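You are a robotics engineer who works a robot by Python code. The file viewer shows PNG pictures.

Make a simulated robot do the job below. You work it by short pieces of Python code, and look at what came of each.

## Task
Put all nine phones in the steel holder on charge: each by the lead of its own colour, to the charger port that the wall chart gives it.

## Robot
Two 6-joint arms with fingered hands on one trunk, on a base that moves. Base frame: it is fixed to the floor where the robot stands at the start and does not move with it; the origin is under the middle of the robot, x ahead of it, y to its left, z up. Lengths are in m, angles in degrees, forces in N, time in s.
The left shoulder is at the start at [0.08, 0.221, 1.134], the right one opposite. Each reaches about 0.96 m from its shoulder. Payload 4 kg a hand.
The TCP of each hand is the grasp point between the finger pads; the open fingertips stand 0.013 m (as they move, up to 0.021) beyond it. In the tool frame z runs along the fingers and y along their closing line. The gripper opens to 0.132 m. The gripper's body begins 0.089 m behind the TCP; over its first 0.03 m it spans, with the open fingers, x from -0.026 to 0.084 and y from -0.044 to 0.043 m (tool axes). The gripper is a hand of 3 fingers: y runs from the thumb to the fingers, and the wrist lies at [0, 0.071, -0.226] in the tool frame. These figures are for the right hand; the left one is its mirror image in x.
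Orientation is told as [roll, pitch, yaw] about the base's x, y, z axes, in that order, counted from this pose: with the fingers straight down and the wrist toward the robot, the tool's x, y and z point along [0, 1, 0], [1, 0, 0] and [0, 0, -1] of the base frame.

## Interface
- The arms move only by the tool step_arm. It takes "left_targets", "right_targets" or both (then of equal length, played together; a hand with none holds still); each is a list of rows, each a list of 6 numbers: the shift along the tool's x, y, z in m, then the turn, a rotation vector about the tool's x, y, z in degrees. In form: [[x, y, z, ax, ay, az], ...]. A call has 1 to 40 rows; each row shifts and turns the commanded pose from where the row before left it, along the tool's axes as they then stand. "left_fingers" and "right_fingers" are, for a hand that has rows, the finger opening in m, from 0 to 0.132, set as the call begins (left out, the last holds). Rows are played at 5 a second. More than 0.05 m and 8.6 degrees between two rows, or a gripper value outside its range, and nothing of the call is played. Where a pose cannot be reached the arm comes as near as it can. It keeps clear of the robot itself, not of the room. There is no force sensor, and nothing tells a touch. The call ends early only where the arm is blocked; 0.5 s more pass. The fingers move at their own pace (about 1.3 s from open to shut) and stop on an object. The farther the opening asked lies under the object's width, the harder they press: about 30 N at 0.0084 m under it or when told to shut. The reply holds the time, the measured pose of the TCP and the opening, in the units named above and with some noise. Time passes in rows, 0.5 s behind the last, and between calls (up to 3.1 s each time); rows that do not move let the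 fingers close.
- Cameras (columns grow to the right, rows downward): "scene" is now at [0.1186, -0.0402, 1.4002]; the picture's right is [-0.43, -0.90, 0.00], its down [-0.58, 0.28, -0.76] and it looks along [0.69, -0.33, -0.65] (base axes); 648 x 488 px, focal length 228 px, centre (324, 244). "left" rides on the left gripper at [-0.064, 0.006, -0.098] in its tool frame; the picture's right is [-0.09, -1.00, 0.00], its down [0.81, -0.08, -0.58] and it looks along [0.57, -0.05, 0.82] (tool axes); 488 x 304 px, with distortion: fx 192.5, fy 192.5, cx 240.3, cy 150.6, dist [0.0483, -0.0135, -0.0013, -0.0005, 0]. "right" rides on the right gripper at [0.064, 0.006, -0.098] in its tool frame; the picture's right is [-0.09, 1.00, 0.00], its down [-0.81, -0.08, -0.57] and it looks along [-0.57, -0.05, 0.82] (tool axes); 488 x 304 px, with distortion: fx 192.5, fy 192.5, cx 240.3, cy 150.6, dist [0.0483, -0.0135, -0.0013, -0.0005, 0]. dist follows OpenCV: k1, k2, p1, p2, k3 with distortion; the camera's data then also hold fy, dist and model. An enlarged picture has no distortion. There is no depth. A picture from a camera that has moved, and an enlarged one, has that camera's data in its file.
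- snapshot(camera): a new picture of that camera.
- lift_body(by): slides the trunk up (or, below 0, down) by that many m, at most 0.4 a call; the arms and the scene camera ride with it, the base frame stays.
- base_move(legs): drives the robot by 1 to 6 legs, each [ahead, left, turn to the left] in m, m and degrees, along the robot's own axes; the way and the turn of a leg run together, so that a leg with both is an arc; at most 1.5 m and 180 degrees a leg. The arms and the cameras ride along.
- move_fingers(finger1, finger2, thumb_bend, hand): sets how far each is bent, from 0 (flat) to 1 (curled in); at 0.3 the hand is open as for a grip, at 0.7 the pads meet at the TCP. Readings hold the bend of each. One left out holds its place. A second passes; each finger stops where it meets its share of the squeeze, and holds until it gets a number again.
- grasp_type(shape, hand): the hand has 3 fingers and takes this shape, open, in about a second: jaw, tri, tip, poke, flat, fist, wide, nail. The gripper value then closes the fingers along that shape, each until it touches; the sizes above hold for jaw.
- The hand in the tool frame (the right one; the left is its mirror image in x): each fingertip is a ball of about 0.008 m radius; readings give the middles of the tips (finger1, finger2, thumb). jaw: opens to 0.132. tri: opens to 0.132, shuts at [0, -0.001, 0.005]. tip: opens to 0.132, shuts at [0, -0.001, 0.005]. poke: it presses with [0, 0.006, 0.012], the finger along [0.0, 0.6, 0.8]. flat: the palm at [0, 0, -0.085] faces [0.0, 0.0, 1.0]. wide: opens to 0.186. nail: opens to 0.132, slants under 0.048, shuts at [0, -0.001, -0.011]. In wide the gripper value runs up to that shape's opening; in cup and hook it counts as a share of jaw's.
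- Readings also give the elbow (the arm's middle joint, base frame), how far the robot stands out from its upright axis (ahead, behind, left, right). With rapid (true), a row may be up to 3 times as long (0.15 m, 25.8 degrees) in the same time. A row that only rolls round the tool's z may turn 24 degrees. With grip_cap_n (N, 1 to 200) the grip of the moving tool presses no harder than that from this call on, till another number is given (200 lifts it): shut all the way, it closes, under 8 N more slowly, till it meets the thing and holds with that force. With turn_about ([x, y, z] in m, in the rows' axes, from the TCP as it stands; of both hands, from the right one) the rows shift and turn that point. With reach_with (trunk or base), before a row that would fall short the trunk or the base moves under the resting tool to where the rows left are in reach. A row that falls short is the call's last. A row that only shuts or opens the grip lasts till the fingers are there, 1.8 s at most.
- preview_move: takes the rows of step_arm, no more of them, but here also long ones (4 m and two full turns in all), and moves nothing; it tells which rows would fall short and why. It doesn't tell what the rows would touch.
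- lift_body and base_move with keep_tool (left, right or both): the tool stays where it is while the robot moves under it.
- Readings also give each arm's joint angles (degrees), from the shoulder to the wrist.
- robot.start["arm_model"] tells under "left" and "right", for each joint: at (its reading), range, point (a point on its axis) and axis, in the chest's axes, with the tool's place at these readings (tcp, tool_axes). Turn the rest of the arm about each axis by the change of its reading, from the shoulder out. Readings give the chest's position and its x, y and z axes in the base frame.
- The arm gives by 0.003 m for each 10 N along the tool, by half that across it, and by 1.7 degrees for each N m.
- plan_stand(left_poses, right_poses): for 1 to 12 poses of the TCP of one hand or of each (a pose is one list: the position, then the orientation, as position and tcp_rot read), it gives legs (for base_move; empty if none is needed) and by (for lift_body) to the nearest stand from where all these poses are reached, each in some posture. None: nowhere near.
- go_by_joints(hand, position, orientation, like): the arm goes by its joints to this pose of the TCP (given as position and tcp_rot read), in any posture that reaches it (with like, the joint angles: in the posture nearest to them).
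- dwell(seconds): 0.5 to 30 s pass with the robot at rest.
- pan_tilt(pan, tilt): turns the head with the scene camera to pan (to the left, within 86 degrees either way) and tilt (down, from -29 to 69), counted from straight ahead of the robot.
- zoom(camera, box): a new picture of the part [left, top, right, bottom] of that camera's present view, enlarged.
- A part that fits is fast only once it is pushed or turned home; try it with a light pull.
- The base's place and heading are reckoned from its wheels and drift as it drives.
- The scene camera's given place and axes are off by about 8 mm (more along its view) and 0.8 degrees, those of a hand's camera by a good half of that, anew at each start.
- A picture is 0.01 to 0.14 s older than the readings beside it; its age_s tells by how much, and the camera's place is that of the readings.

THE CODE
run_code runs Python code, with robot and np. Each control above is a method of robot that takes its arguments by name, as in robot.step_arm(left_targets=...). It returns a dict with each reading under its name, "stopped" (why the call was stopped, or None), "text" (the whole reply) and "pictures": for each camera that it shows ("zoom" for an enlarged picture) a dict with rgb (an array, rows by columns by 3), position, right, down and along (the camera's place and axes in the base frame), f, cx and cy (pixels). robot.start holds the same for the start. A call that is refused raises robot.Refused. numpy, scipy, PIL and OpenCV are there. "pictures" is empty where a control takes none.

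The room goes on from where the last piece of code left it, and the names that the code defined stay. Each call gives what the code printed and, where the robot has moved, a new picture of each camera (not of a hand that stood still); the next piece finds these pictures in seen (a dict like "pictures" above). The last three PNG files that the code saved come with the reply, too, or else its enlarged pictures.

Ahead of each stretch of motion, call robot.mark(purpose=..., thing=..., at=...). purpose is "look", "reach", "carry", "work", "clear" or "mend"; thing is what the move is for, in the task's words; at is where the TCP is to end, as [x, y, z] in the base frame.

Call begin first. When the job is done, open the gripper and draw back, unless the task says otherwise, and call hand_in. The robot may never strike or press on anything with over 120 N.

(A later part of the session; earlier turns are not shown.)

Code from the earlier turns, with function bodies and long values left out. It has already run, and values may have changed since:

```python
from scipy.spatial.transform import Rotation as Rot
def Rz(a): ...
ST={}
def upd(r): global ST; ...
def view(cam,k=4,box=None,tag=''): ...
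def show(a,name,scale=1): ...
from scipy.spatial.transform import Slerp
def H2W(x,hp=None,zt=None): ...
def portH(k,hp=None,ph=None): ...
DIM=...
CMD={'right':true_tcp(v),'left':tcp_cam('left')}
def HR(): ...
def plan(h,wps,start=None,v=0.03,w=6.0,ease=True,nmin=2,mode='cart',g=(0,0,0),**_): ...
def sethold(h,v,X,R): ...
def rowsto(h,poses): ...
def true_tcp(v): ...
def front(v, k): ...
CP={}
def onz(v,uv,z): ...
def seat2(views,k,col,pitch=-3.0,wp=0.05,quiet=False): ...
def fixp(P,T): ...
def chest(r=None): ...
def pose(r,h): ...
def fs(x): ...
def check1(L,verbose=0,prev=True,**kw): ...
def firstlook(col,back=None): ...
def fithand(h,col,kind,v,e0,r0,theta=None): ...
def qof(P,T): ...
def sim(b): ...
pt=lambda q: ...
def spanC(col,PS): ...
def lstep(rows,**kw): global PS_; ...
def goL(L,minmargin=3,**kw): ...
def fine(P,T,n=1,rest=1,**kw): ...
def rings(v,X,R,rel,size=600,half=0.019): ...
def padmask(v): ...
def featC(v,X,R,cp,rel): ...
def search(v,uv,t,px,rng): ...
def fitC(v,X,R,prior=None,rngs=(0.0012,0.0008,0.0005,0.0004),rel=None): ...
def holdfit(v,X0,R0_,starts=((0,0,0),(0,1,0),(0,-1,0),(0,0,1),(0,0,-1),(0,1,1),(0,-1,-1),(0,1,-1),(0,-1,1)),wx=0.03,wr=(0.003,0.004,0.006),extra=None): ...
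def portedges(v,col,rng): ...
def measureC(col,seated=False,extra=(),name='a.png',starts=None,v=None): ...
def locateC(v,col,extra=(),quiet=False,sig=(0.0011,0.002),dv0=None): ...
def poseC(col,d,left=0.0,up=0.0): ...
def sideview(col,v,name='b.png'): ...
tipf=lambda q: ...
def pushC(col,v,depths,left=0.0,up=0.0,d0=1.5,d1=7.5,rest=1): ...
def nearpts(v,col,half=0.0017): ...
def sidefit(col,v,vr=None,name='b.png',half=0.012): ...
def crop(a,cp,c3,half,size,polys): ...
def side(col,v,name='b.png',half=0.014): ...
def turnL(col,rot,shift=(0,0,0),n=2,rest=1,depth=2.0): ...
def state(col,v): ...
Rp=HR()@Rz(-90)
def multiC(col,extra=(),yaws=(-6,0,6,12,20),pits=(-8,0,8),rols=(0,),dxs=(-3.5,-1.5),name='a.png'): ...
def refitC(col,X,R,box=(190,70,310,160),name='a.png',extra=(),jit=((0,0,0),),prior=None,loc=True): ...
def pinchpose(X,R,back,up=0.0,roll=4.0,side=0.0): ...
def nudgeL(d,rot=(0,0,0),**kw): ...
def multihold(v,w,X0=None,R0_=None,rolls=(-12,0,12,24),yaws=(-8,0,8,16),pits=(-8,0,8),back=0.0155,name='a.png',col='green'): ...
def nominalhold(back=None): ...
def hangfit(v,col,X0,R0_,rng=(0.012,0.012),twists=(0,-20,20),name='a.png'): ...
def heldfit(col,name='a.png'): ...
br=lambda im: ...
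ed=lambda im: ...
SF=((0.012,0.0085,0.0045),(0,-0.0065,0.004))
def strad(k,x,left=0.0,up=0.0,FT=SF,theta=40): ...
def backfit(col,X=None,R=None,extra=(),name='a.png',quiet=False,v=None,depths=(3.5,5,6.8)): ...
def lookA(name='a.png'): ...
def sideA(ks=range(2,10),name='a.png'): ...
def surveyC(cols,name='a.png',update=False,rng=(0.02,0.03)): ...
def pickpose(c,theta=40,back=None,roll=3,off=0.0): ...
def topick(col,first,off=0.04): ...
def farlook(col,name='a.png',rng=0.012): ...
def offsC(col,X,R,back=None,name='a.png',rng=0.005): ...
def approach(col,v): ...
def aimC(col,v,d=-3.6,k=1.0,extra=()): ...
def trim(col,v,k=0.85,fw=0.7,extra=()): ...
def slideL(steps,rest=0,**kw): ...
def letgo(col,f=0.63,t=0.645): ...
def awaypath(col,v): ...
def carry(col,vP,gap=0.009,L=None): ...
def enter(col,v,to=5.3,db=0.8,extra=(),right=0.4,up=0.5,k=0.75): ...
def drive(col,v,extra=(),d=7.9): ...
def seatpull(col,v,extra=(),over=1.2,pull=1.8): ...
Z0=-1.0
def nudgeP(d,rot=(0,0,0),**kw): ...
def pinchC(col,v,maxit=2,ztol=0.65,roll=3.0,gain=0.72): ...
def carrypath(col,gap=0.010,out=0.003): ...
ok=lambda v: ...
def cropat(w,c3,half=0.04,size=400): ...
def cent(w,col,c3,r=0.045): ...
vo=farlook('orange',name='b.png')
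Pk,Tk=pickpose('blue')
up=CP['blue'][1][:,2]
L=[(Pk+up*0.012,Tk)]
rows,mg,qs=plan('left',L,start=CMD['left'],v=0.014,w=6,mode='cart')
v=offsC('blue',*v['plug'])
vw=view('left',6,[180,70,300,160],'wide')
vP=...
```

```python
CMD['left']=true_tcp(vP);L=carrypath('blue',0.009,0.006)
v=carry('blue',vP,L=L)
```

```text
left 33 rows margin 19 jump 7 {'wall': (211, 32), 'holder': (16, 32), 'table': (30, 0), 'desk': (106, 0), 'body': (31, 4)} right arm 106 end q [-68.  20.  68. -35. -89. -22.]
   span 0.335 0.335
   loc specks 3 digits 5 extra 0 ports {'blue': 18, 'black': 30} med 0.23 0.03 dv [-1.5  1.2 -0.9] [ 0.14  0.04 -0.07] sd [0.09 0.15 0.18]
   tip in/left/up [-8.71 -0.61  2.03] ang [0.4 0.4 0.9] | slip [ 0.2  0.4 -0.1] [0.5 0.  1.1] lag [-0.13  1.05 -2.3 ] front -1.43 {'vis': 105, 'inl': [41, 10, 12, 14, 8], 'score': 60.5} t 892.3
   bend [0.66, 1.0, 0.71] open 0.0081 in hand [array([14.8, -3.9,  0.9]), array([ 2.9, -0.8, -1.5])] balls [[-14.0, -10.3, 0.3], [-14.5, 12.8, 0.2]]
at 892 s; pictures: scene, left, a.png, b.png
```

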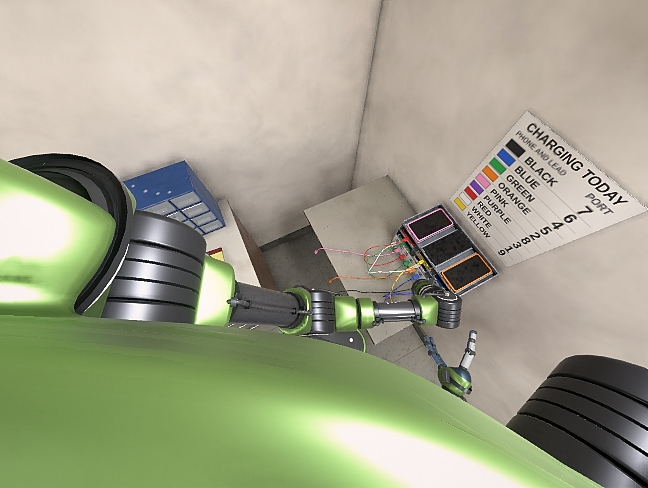

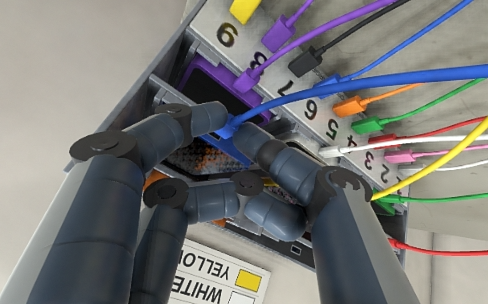

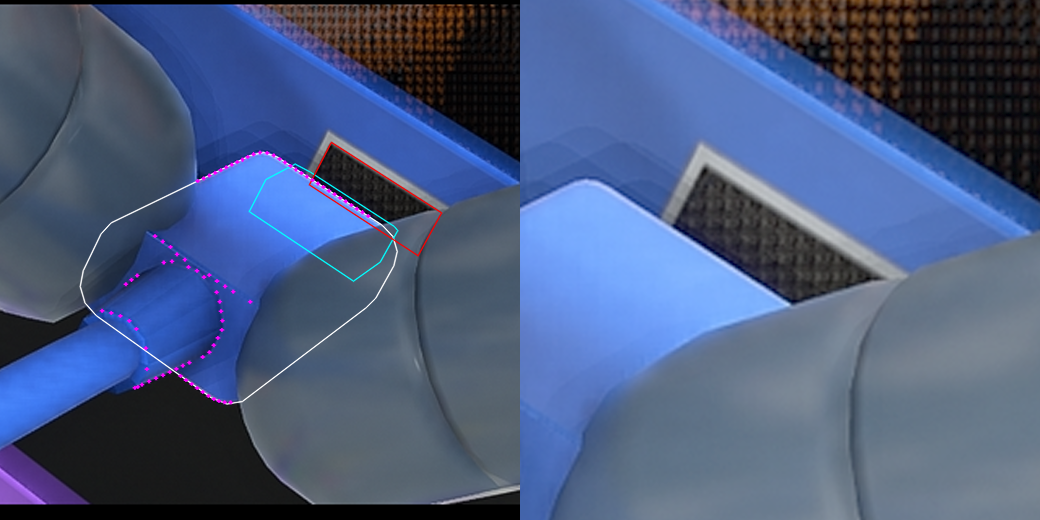

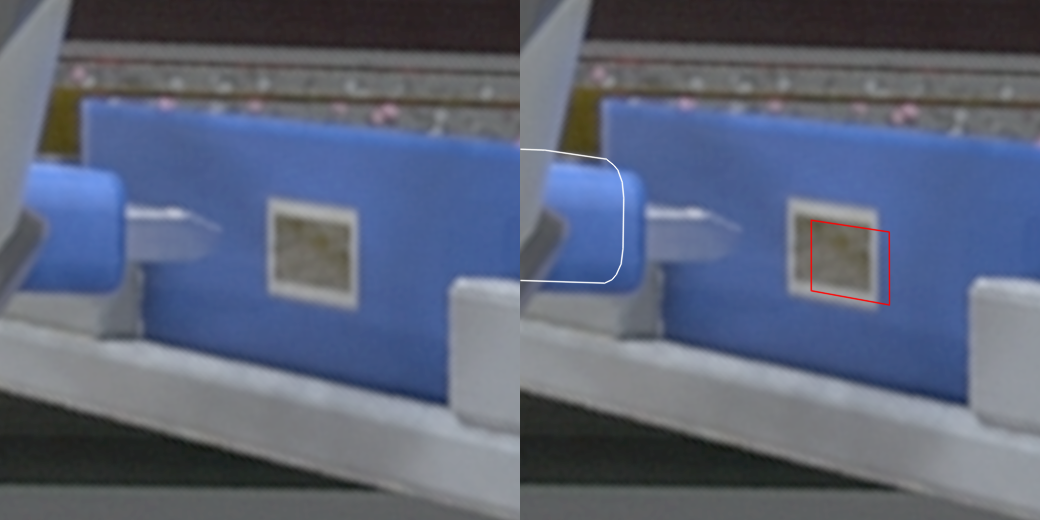

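```python
BIAS=np.array([-0.5,1.0])
NP=nearpts(v,'blue');print(len(NP))
v=aimC('blue',v,d=-4.6,k=0.6,extra=NP);a=side('blue',v)
```

```text
15
   loc specks 1 digits 5 extra 13 ports {'blue': 14, 'black': 33} med 0.05 0.06 dv [-0.4  1.4 -0.9] [ 0.1  -0.02 -0.01] sd [0.14 0.14 0.09]
   tip in/left/up [-3.65 -0.05  0.75] ang [ 0.3 -0.3 -0.1] | slip [ 0.2  0.1 -0.1] [ 0.2 -0.1  0.1] lag [-0.73 -0.47  0.65] front -0.55 {'vis': 105, 'inl': [38, 9, 12, 15, 10], 'score': 58.8} t 893.8
at 894 s; pictures: scene, left, a.png, b.png
```

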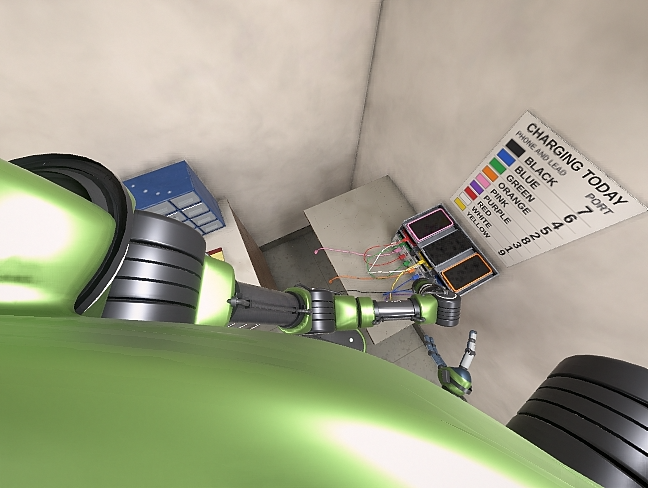

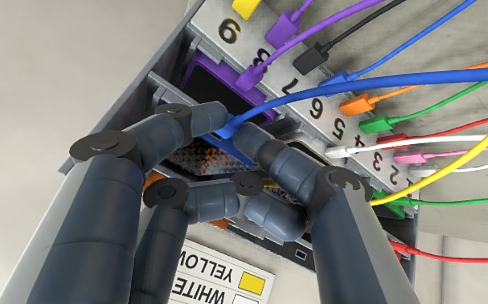

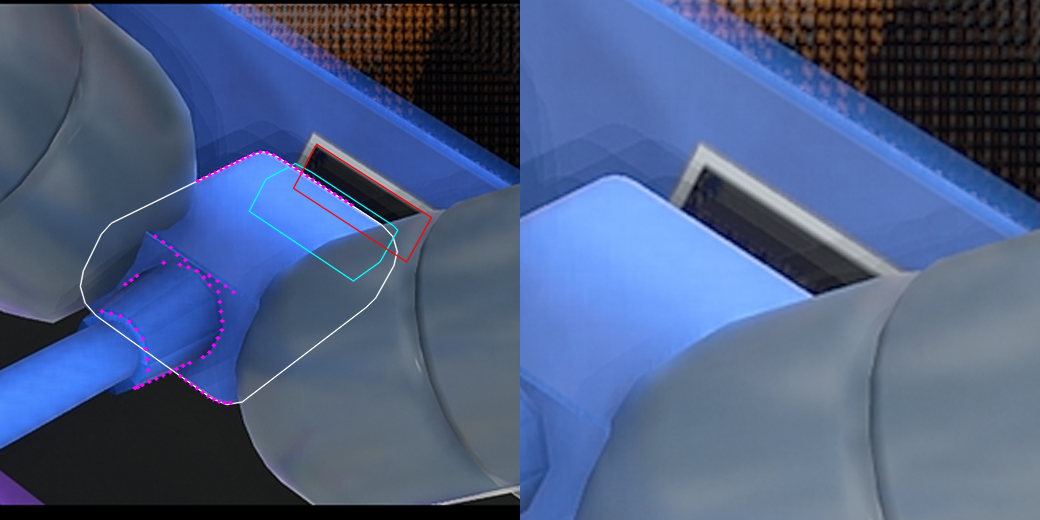

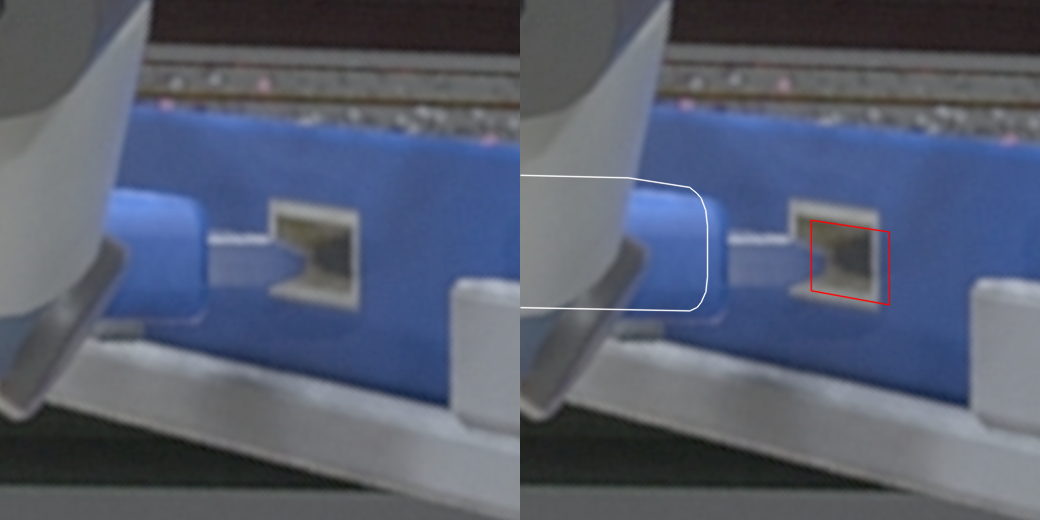

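```python
v=enter('blue',v,to=5.4,db=2.0,extra=NP,right=0.5)
ok=lambda v:v['lag'][0]<5.0 and np.abs(v['ang']).max()<2.5 and np.abs(v['tip'][1:]-BIAS).max()<0.8 and front(v,v['tag'].split()[1])>0.55
if ok(v): v=drive('blue',v,NP,d=10.2)
```

```text
slide [ 7.  -0.8  0.7]
   loc specks 0 digits 6 extra 14 ports {'black': 42} med 0.09 0.04 dv [-0.1  2.5 -1.5] [ 0.05 -0.01 -0.08] sd [0.13 0.23 0.1 ]
   tip in/left/up [ 0.62 -0.87  0.79] ang [ 0.2  0.2 -0.1] | slip [-0.2  0.3 -0.3] [-0.1  0.4 -0. ] lag [ 1.91 -0.19  0.86] front 1.26 {'vis': 107, 'inl': [42, 6, 14, 12, 7], 'score': 60.4} t 895.4
   bend [0.66, 1.0, 0.71] open 0.008 in hand [array([14.9, -3.6,  0.5]), array([ 3. , -0.5, -1.4])] balls [[-14.1, -10.6, 0.6], [-14.5, 12.5, 0.6]]
slide [10.2 -0.2  0.4]
   loc specks 0 digits 6 extra 14 ports {'black': 24} med 0.11 0.07 dv [-1.   0.8 -0.6] [ 0.07 -0.04  0.1 ] sd [0.14 0.23 0.12]
   tip in/left/up [ 5.26 -1.9   2.71] ang [-4.1 -3.2 -5. ] | slip [-1.4 -0.   0.9] [-4.4 -3.7 -4.8] lag [6.04 0.01 0.62] front 4.57 {'vis': 131, 'inl': [26, 17, 17, 12, 6], 'score': 42.5} t 896.7
   bend [0.68, 1.0, 0.7] open 0.0079 in hand [array([13.5, -3.6,  1.4]), array([-1.4, -4. , -6.3])] balls [[-12.6, -10.8, 0.3], [-14.7, 12.4, 1.3]]
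at 897 s; pictures: scene, left, a.png, b.png
```

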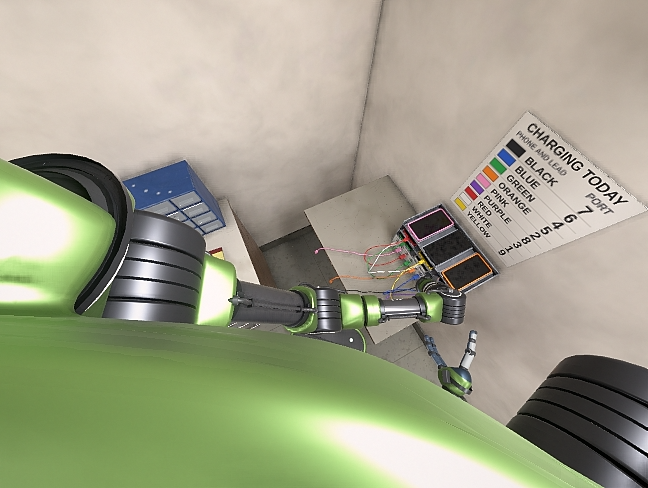

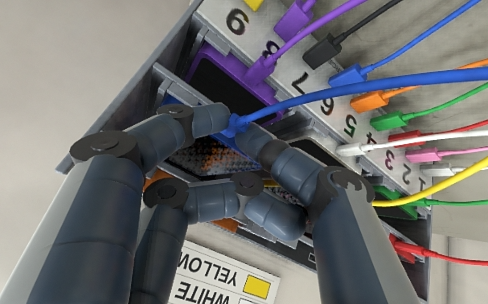

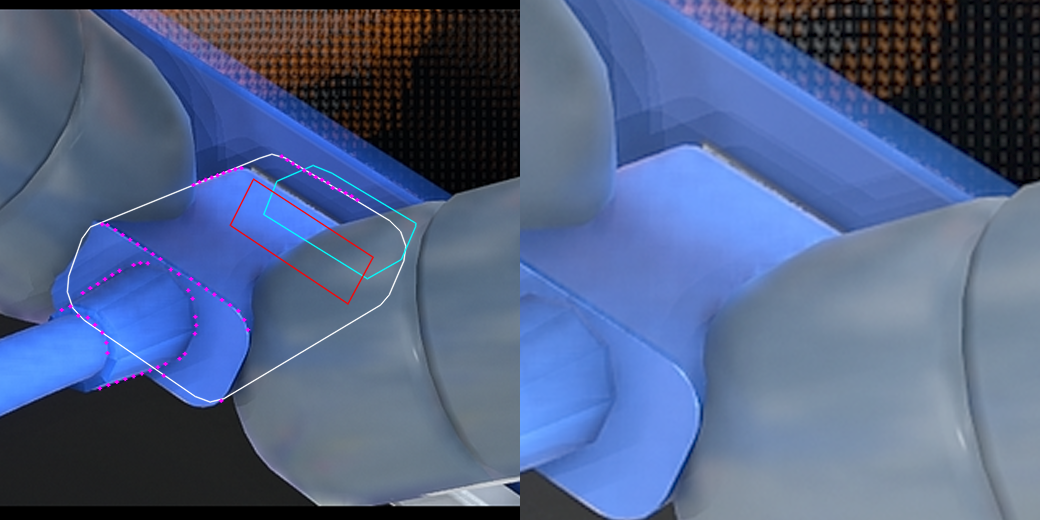

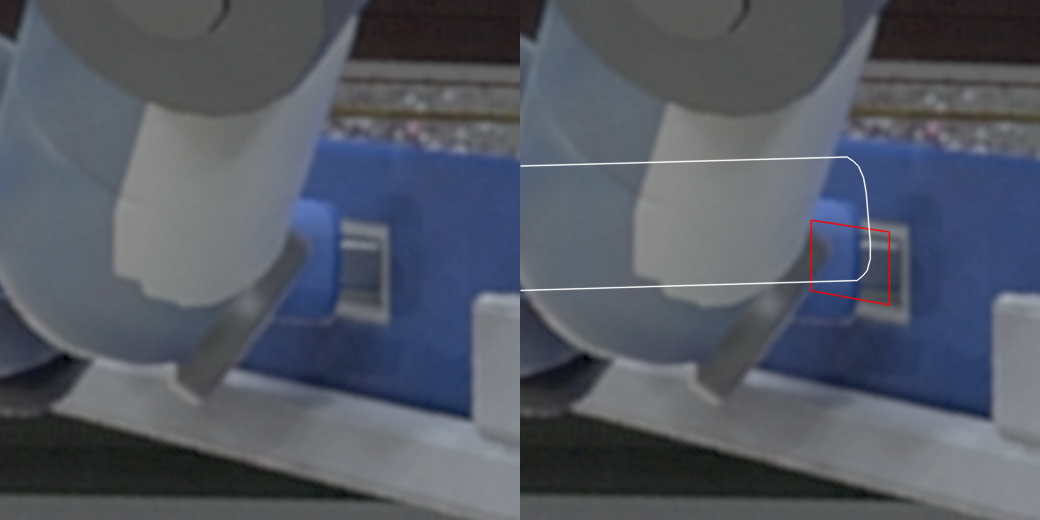

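```python
v=multiC('blue',NP,yaws=(-7,-4,0),pits=(-3,1),rols=(-4,),dxs=(-5,-3.5));sethold('left',v,*v['plug']);state('blue',v);print(front(v,'blue'));a=side('blue',v)
```

```text
loc specks 0 digits 6 extra 14 ports {'black': 24} med 0.11 0.07 dv [-1.   0.8 -0.6] [ 0.08 -0.04  0.11] sd [0.14 0.23 0.12]
   front [-3.92 -0.47  1.1 ] tip [ 3.07 -0.61  0.76] ang [-1.   2.9 -1.1] lag [6.04 0.01 0.62] {'vis': 117, 'inl': [36, 17, 16, 13, 5], 'score': 60.1} balls [[-15.2, -11.0, 2.6], [-15.3, 12.4, 1.9]]
   bend [0.68, 1.0, 0.7] open 0.0079 in hand [array([11.3, -2.7,  0.2]), array([ 1.7,  1.9, -2.3])] balls [[-11.1, -10.7, 0.8], [-11.6, 12.6, 0.4]]
2.56
at 897 s; pictures: a.png, b.png
```

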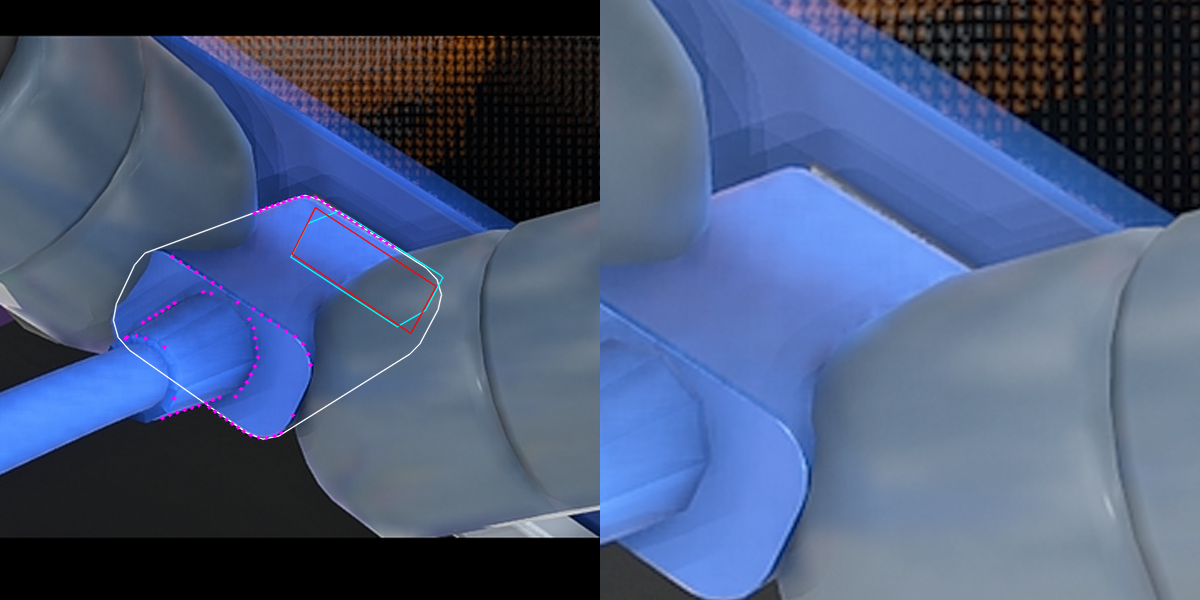

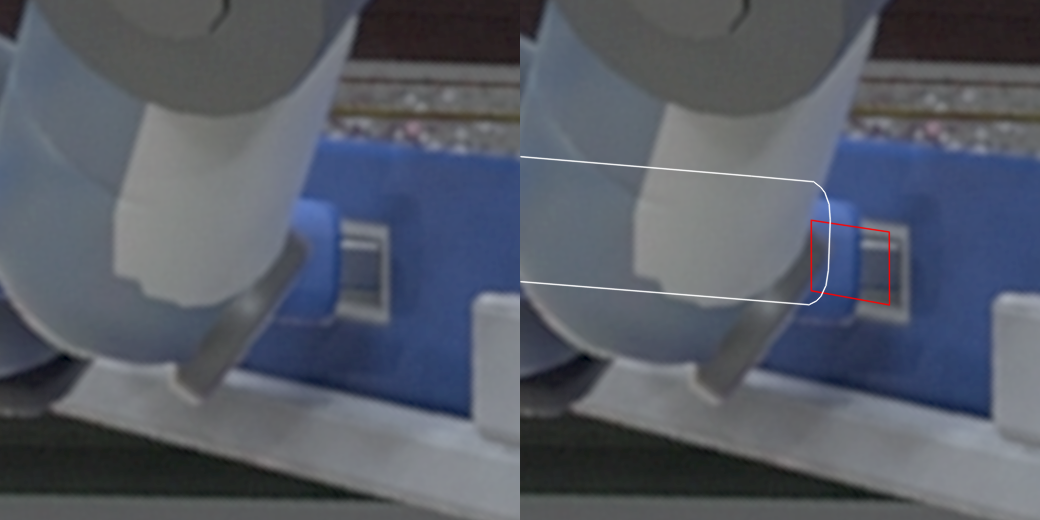

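```python
slideL([(0.6,-0.3,-0.8),(1.3,-0.1,-0.4),(1.2,0,0)],rest=1)
v=multiC('blue',NP,yaws=(-4,0),pits=(-2,2),rols=(-2,),dxs=(-4.5,-3,-1));sethold('left',v,*v['plug']);state('blue',v);print(front(v,'blue'));a=side('blue',v)
```

```text
slide [ 3.1 -0.4 -1.2]
   loc specks 0 digits 4 extra 4 ports {} med 0.14 None dv [-0.4  1.1 -0.1] [-0.04  0.03  0.01] sd [0.29 0.37 0.28]
   front [-2.36  0.27  0.46] tip [4.63 0.01 0.14] ang [-1.8  2.6 -2. ] lag [ 2.72 -1.08  1.06] {'vis': 107, 'inl': [32, 20, 16, 7, 7], 'score': 55.4} balls [[-10.0, -9.5, 0.8], [-8.8, 13.1, 0.3]]
   bend [0.68, 1.0, 0.71] open 0.0072 in hand [array([ 6.4, -2.6,  1.1]), array([ 0.9,  1.9, -3.4])] balls [[-7.3, -10.0, -0.3], [-6.9, 12.6, -0.1]]
2.56
at 898 s; pictures: scene, left, a.png, b.png
```

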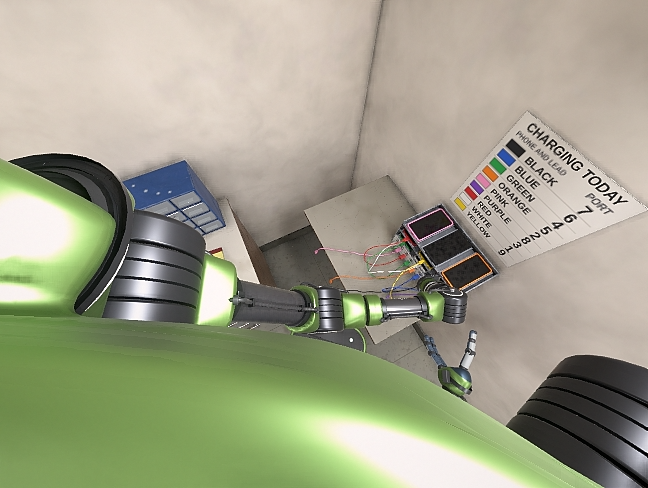

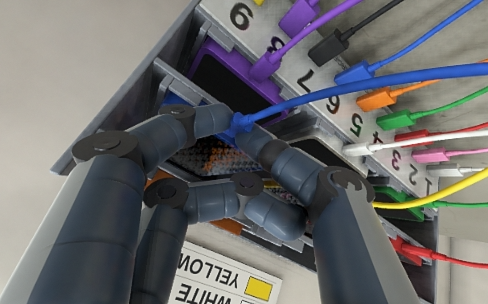

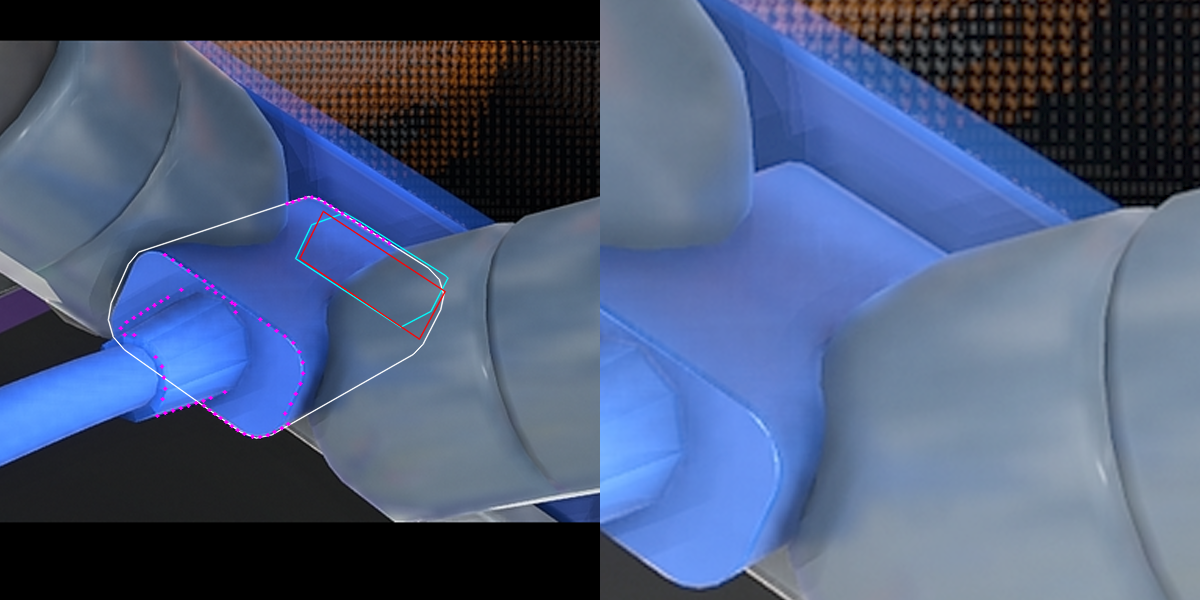

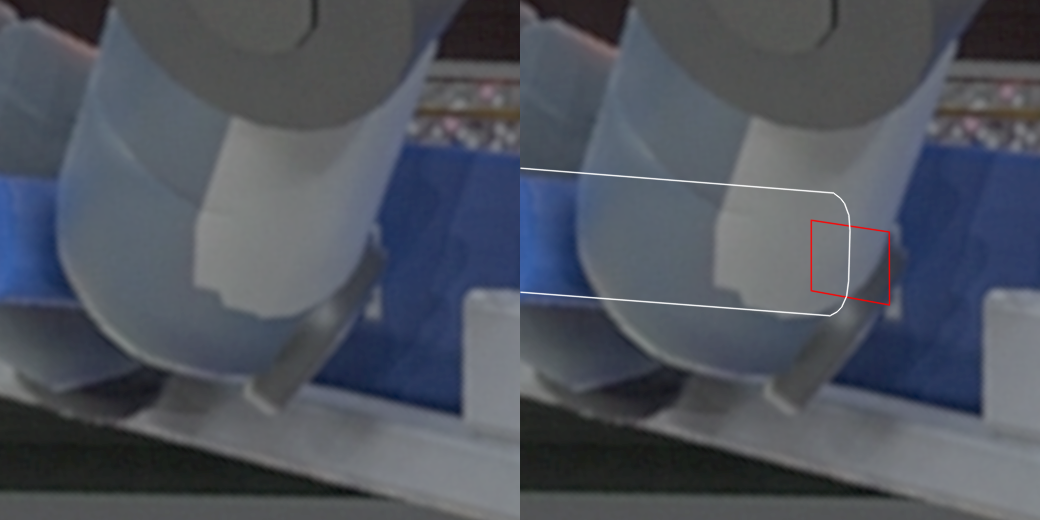

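```python
robot.mark(purpose='work',thing='blue lead, phone-end plug: fingertips behind it to press it home',at=(true_tcp(v)[0]-Rp[:,0]*0.02).round(3).tolist())
slideL([(-2.4,0.2,-0.3),(-2.4,0.2,-0.3)],rest=0)
upd(robot.move_fingers(finger1=0.645,thumb_bend=0.655,hand='left'))
print(ST['left_bend'],ST['left_fingertips'])
v=multiC('blue',NP,yaws=(-4,0),pits=(-2,2),rols=(-2,),dxs=(-3.5,-2.5));print(front(v,'blue'));a=side('blue',v)
```

```text
slide [-4.8  0.4 -0.6]
[0.65, 1.0, 0.65] [[-0.0119, 0.0171, 0.0056], [0.012, -0.0212, -0.0441], [-0.0001, -0.0173, 0.0039]]
   loc specks 0 digits 4 extra 11 ports {'black': 42} med 0.07 0.05 dv [-0.2  1.5 -0.8] [ 0.06 -0.04  0.03] sd [0.14 0.23 0.09]
   front [-1.4   0.35  0.72] tip [ 5.53 -0.63  0.76] ang [-1.  -0.3 -8. ] lag [-0.13 -1.36  0.09] {'vis': 172, 'inl': [94, 17, 13, 9, 7], 'score': 109.2} balls [[-7.7, -12.1, 0.4], [-14.7, 23.4, -4.2]]
3.18
at 900 s; pictures: scene, left, a.png, b.png
```

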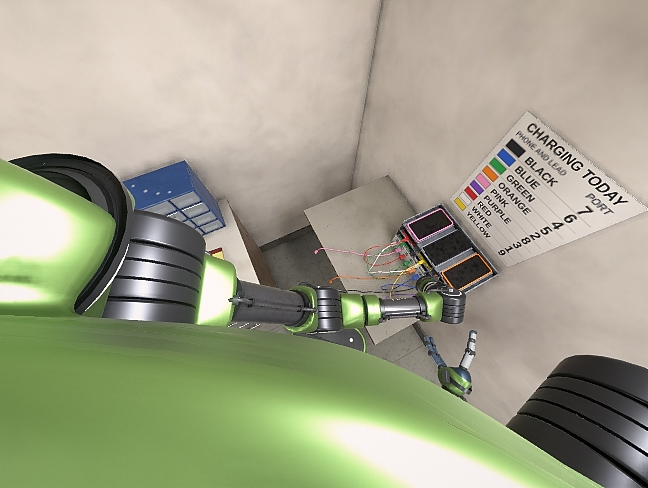

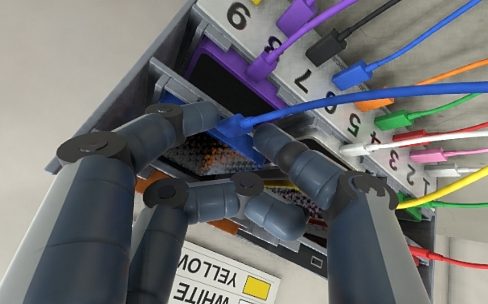

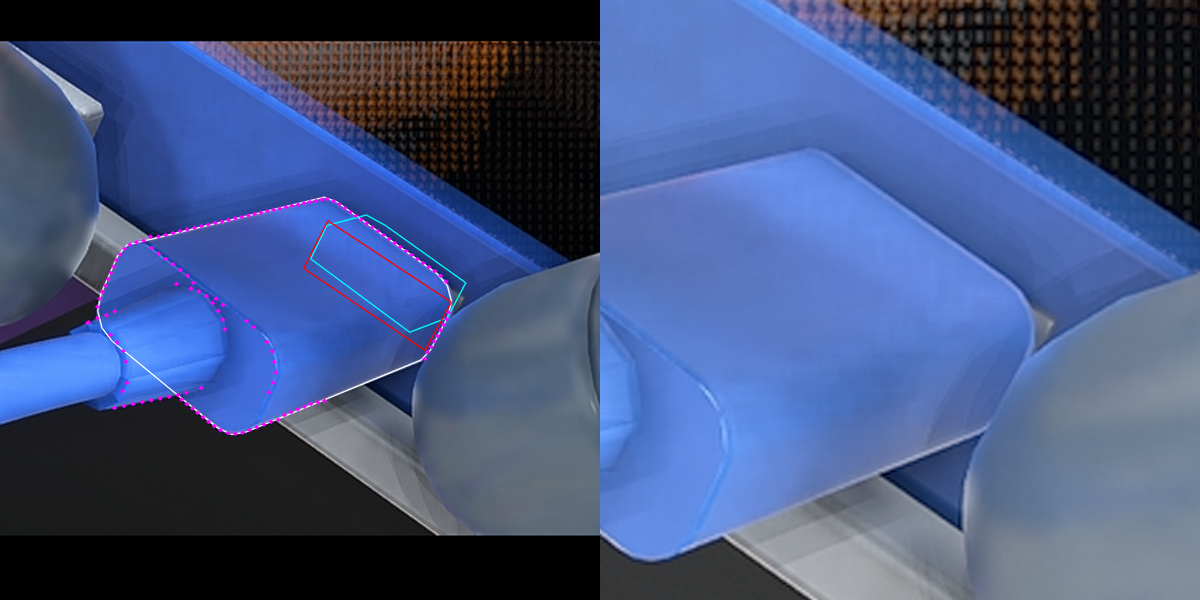

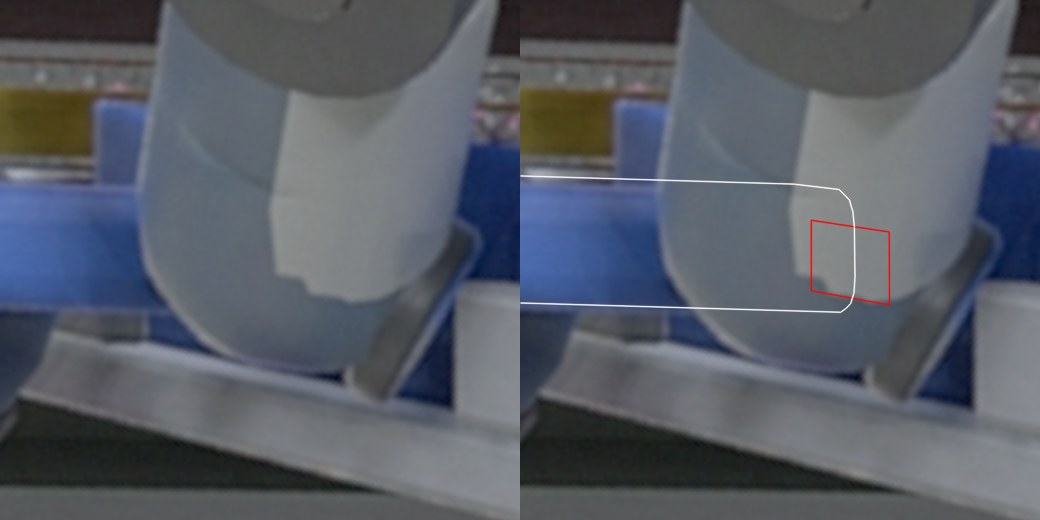

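```python
import inspect
print(SF, DIM['C'], ST['left_bend'], CMD['left'][0], BIAS)
v=multiC('blue',NP,yaws=(-12,-8,-4),pits=(-3,1),dxs=(-2.5,-1.2))
side('blue',v)
print(front(v,'blue'))
```

```text
((0.012, 0.0085, 0.0045), (0, -0.0065, 0.004)) {'L': 0.02, 'W': 0.012, 'H': 0.0064, 'r': 0.0019, 'tl': 0.007, 'tw': 0.0083, 'th': 0.0026} [0.65, 1.0, 0.65] [ 0.5461 -0.3843  0.9911] [-0.5  1. ]
   loc specks 0 digits 4 extra 13 ports {'black': 42} med 0.07 0.05 dv [-0.2  1.5 -0.8] [ 0.06 -0.04  0.04] sd [0.14 0.23 0.09]
   front [-1.4   0.36  0.72] tip [ 5.53 -0.62  0.76] ang [-1.  -0.3 -8. ] lag [-0.13 -1.36  0.09] {'vis': 172, 'inl': [94, 17, 14, 8, 7], 'score': 108.6} balls [[-7.7, -12.1, 0.4], [-14.7, 23.4, -4.2]]
3.18
at 900 s; pictures: a.png, b.png
```

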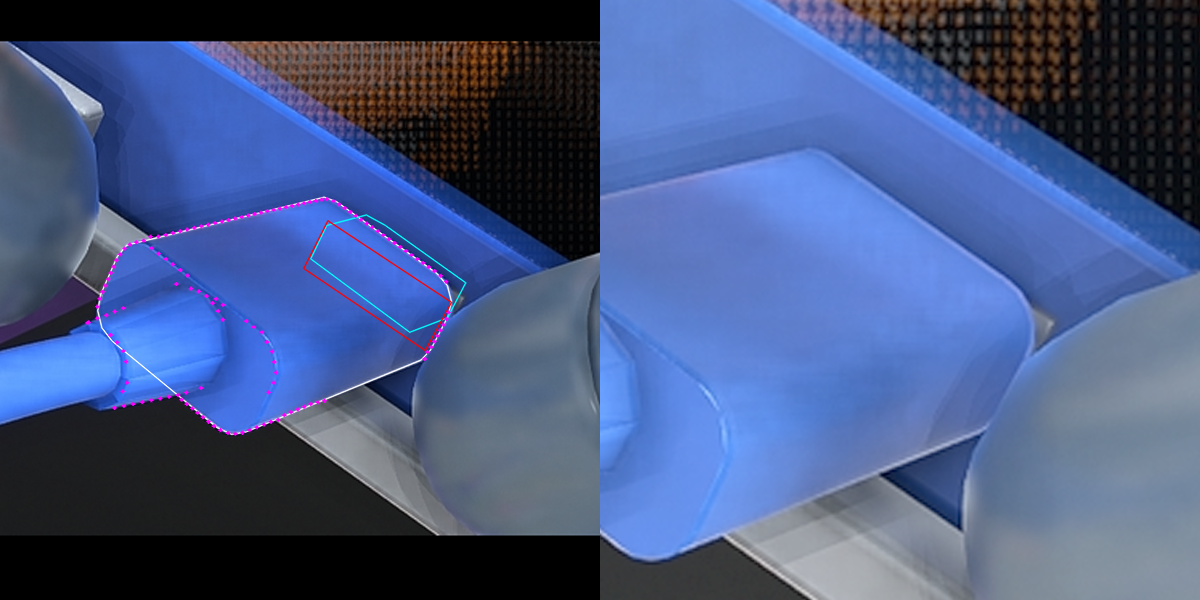

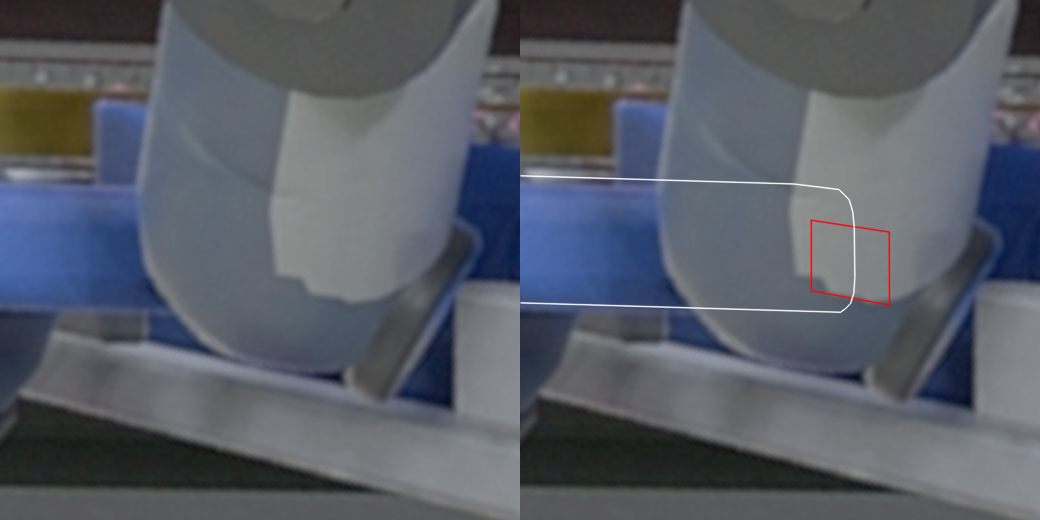

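```python
Rp=HR()@Rz(-90);O=H2W(portH('blue'))
P,T=true_tcp(v)
FTb=((0.0114,0.0078,0.0052),(0,-0.0055,0.0018))
for FT in (SF,FTb):
    pts=np.array(FT)*[-1,1,1]
    print('closed now',((P+pts@T.T-O)@Rp*1000).round(1).tolist())
    P2,T2=strad('blue',-30,left=2.0,up=0,FT=FT)
    print('target',((P2+pts@T2.T-O)@Rp*1000).round(1).tolist(),'open there',((P2+np.array(ST['left_fingertips'])[[0,2]]@T2.T-O)@Rp*1000).round(1).tolist(),'rot',np.degrees(Rot.from_matrix(Rp.T@T2@T.T@Rp).as_rotvec()).round(1),'move',((P2-P)@Rp*1000).round(1))
print(ST['left_fingertips'])
```

```text
closed now [[-11.9, -4.8, -1.8], [-10.3, 14.3, -0.4]]
target [[-30.0, -7.6, 0.0], [-30.0, 11.6, 0.0]] open there [[-25.2, -14.3, 2.8], [-35.2, 20.0, -4.5]] rot [-4.3 -0.5  4.9] move [-19.3  -2.2   0.8]
closed now [[-11.4, -3.9, -2.3], [-11.3, 13.5, 1.7]]
target [[-30.0, -6.9, 0.0], [-30.0, 10.9, 0.0]] open there [[-26.3, -14.2, 4.4], [-33.5, 19.3, -7.9]] rot [-12.8   0.3   0.4] move [-18.7  -1.7  -0.7]
[[-0.0119, 0.0171, 0.0056], [0.012, -0.0212, -0.0441], [-0.0001, -0.0173, 0.0039]]
at 900 s; pictures: none, as the robot has not moved
```

```python
CMD['left']=true_tcp(v);P,T=CMD['left'];P2,T2=strad('blue',-30.5,left=2.2,up=0.3,FT=SF)
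robot.mark(purpose='mend',thing='blue lead, phone-end plug: fingertips behind it',at=P2.round(3).tolist())
sl=Slerp([0,1],Rot.from_matrix([T,T2]));ps=[]
for f,g in ((0.12,0.6),(0.4,1.1),(0.7,1.1),(1,1)):
    d=(P2-P)@Rp;ps.append((P+Rp@(d*[f,g,f]),sl(f).as_matrix()))
rows,_=rowsto('left',ps);lstep(rows+[[0]*6])
v=multiC('blue',NP,yaws=(-9,-4,0),pits=(-3,1),dxs=(-2.5,-1.2));side('blue',v);print(front(v,'blue'))
```

```text
loc specks 1 digits 4 extra 14 ports {'black': 42} med 0.11 0.04 dv [-0.4  1.3 -1. ] [ 0.03 -0.    0.05] sd [0.19 0.25 0.11]
   front [-1.99  0.13  0.9 ] tip [ 4.94 -0.86  0.92] ang [-1.2 -0.1 -8.1] lag [ 0.27  0.72 -0.54] {'vis': 152, 'inl': [75, 24, 17, 13, 8], 'score': 105.5} balls [[-25.9, -15.1, 4.2], [-36.0, 19.5, -3.6]]
3.18
at 902 s; pictures: scene, left, a.png, b.png
```

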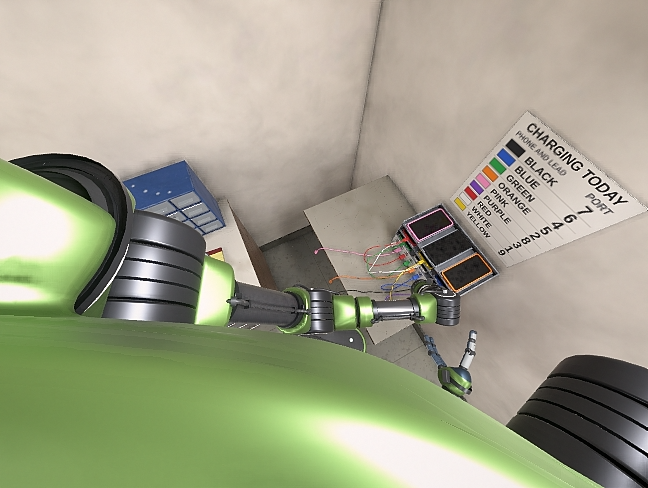

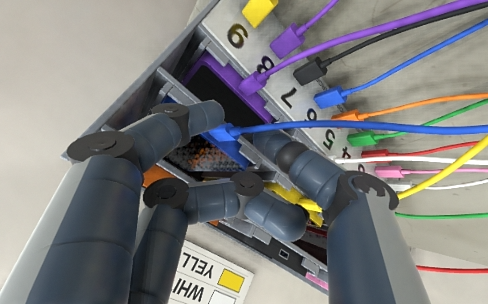

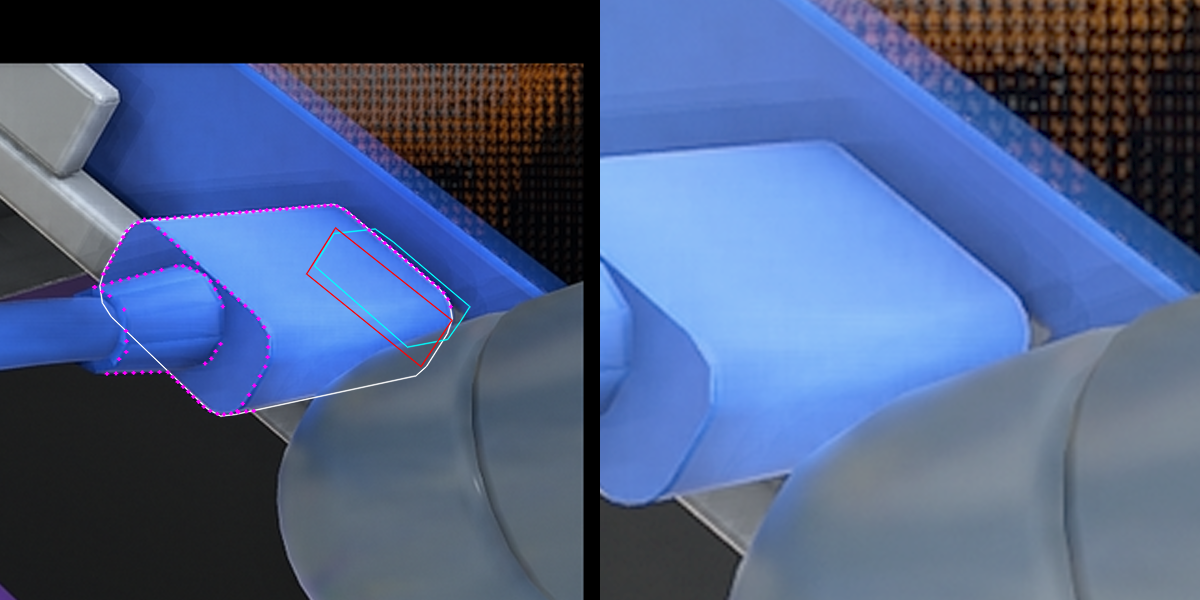

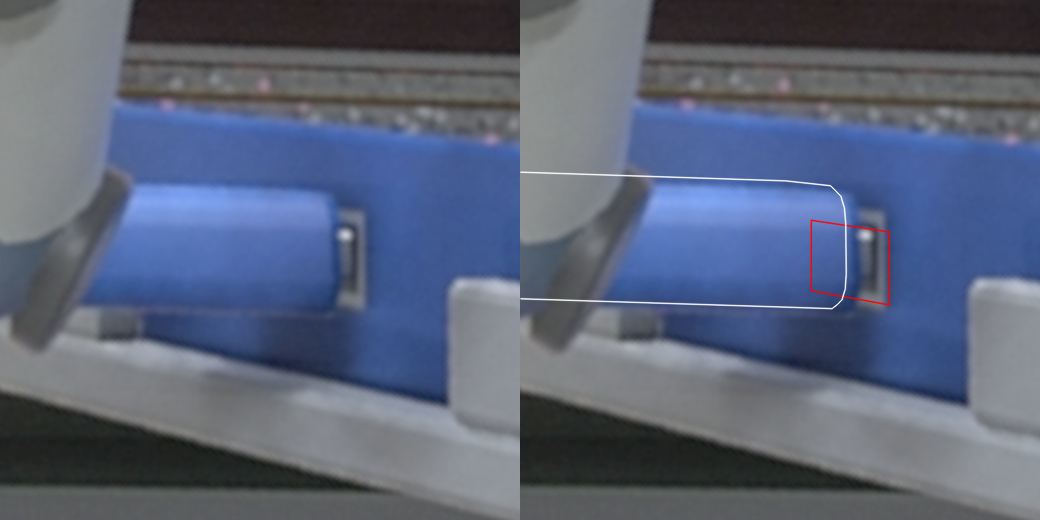

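```python
upd(robot.move_fingers(finger1=0.703,thumb_bend=0.715,hand='left'))
v=backfit('blue',extra=NP,depths=(4.5,5.5,6.8));side('blue',v);print(ST['left_fingertips'])
```

```text
loc specks 3 digits 4 extra 15 ports {'black': 41} med 0.08 0.05 dv [-0.9  1.5 -1.2] [ 0.25 -0.03  0.06] sd [0.12 0.17 0.1 ]
   tip [ 6.39 -0.17  0.33] ang [ 0.  -0.3 -3.6] lag [0.8  0.16 0.09] front 3.14 {'vis': 88, 'inl': [50, 10, 6, 7, 4], 'score': 63.2} balls [[-31.7, -7.1, -0.7], [-32.6, 13.2, -0.9]] [0.7, 1.0, 0.7] t 902.6
[[-0.0124, 0.0076, 0.0049], [0.012, -0.0212, -0.0441], [-0.0004, -0.0088, 0.004]]
at 903 s; pictures: scene, left, a.png, b.png
```

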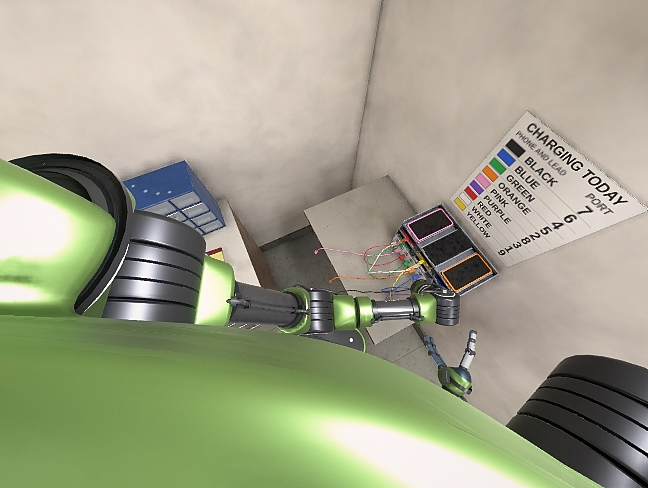

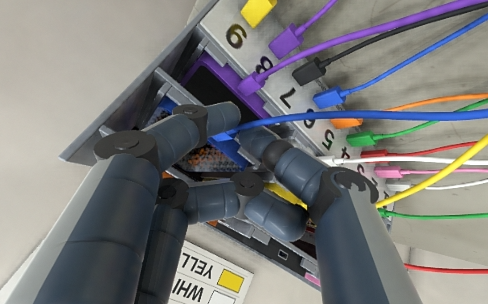

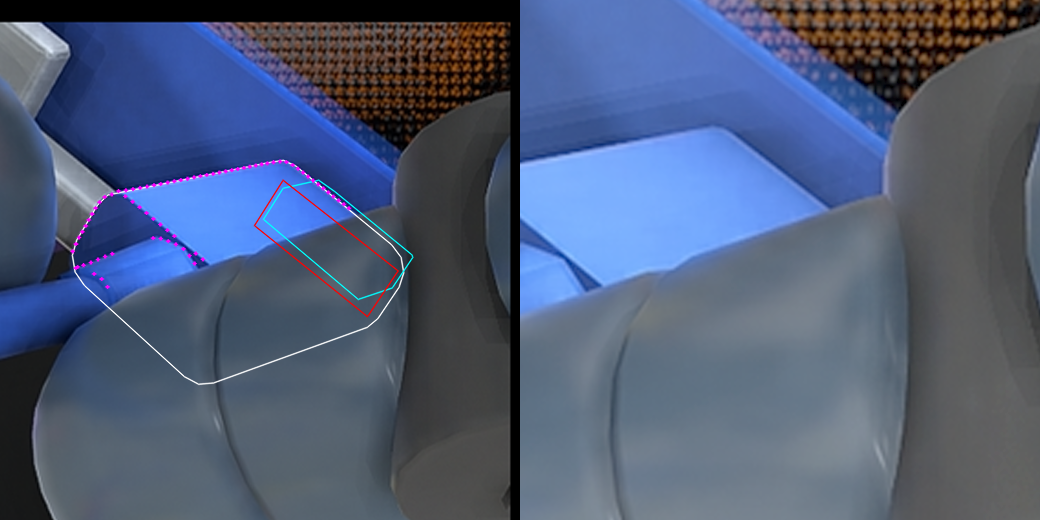

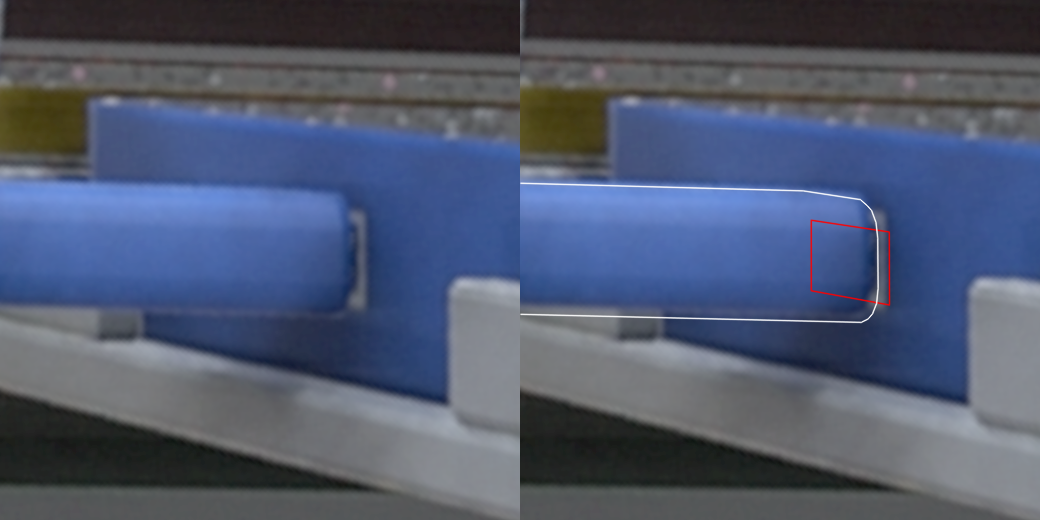

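```python
robot.mark(purpose='work',thing='blue lead, phone-end plug pressed home in the blue phone',at=(CMD['left'][0]+Rp@[0.009,-0.003,0.001]).round(3).tolist())
slideL([(1.5,-1.3,0.4),(2,-1.0,0.4),(2,-0.5,0.3),(2,0,0.2),(2,0,0.2)],rest=1)
v=backfit('blue',extra=NP,depths=(5.5,6.8));side('blue',v);print(ST['left_fingertips'])
```

```text
slide [ 9.5 -2.8  1.5]
   loc specks 1 digits 8 extra 15 ports {'black': 42} med 0.11 0.06 dv [-1.6 -0.4 -0.7] [ 0.07 -0.06 -0.06] sd [0.13 0.22 0.11]
   tip [6.92 0.3  0.17] ang [ 0.7 -0.3  3.2] lag [4.13 1.45 1.14] front 3.17 {'vis': 68, 'inl': [39, 9, 0, 4, 3], 'score': 48.7} balls [[-25.0, -10.6, -0.5], [-26.7, 8.7, 0.8]] [0.7, 1.0, 0.72] t 904.0
[[-0.0118, 0.0073, 0.0055], [0.012, -0.0212, -0.0441], [-0.0002, -0.0081, 0.0029]]
at 904 s; pictures: scene, left, a.png, b.png
```

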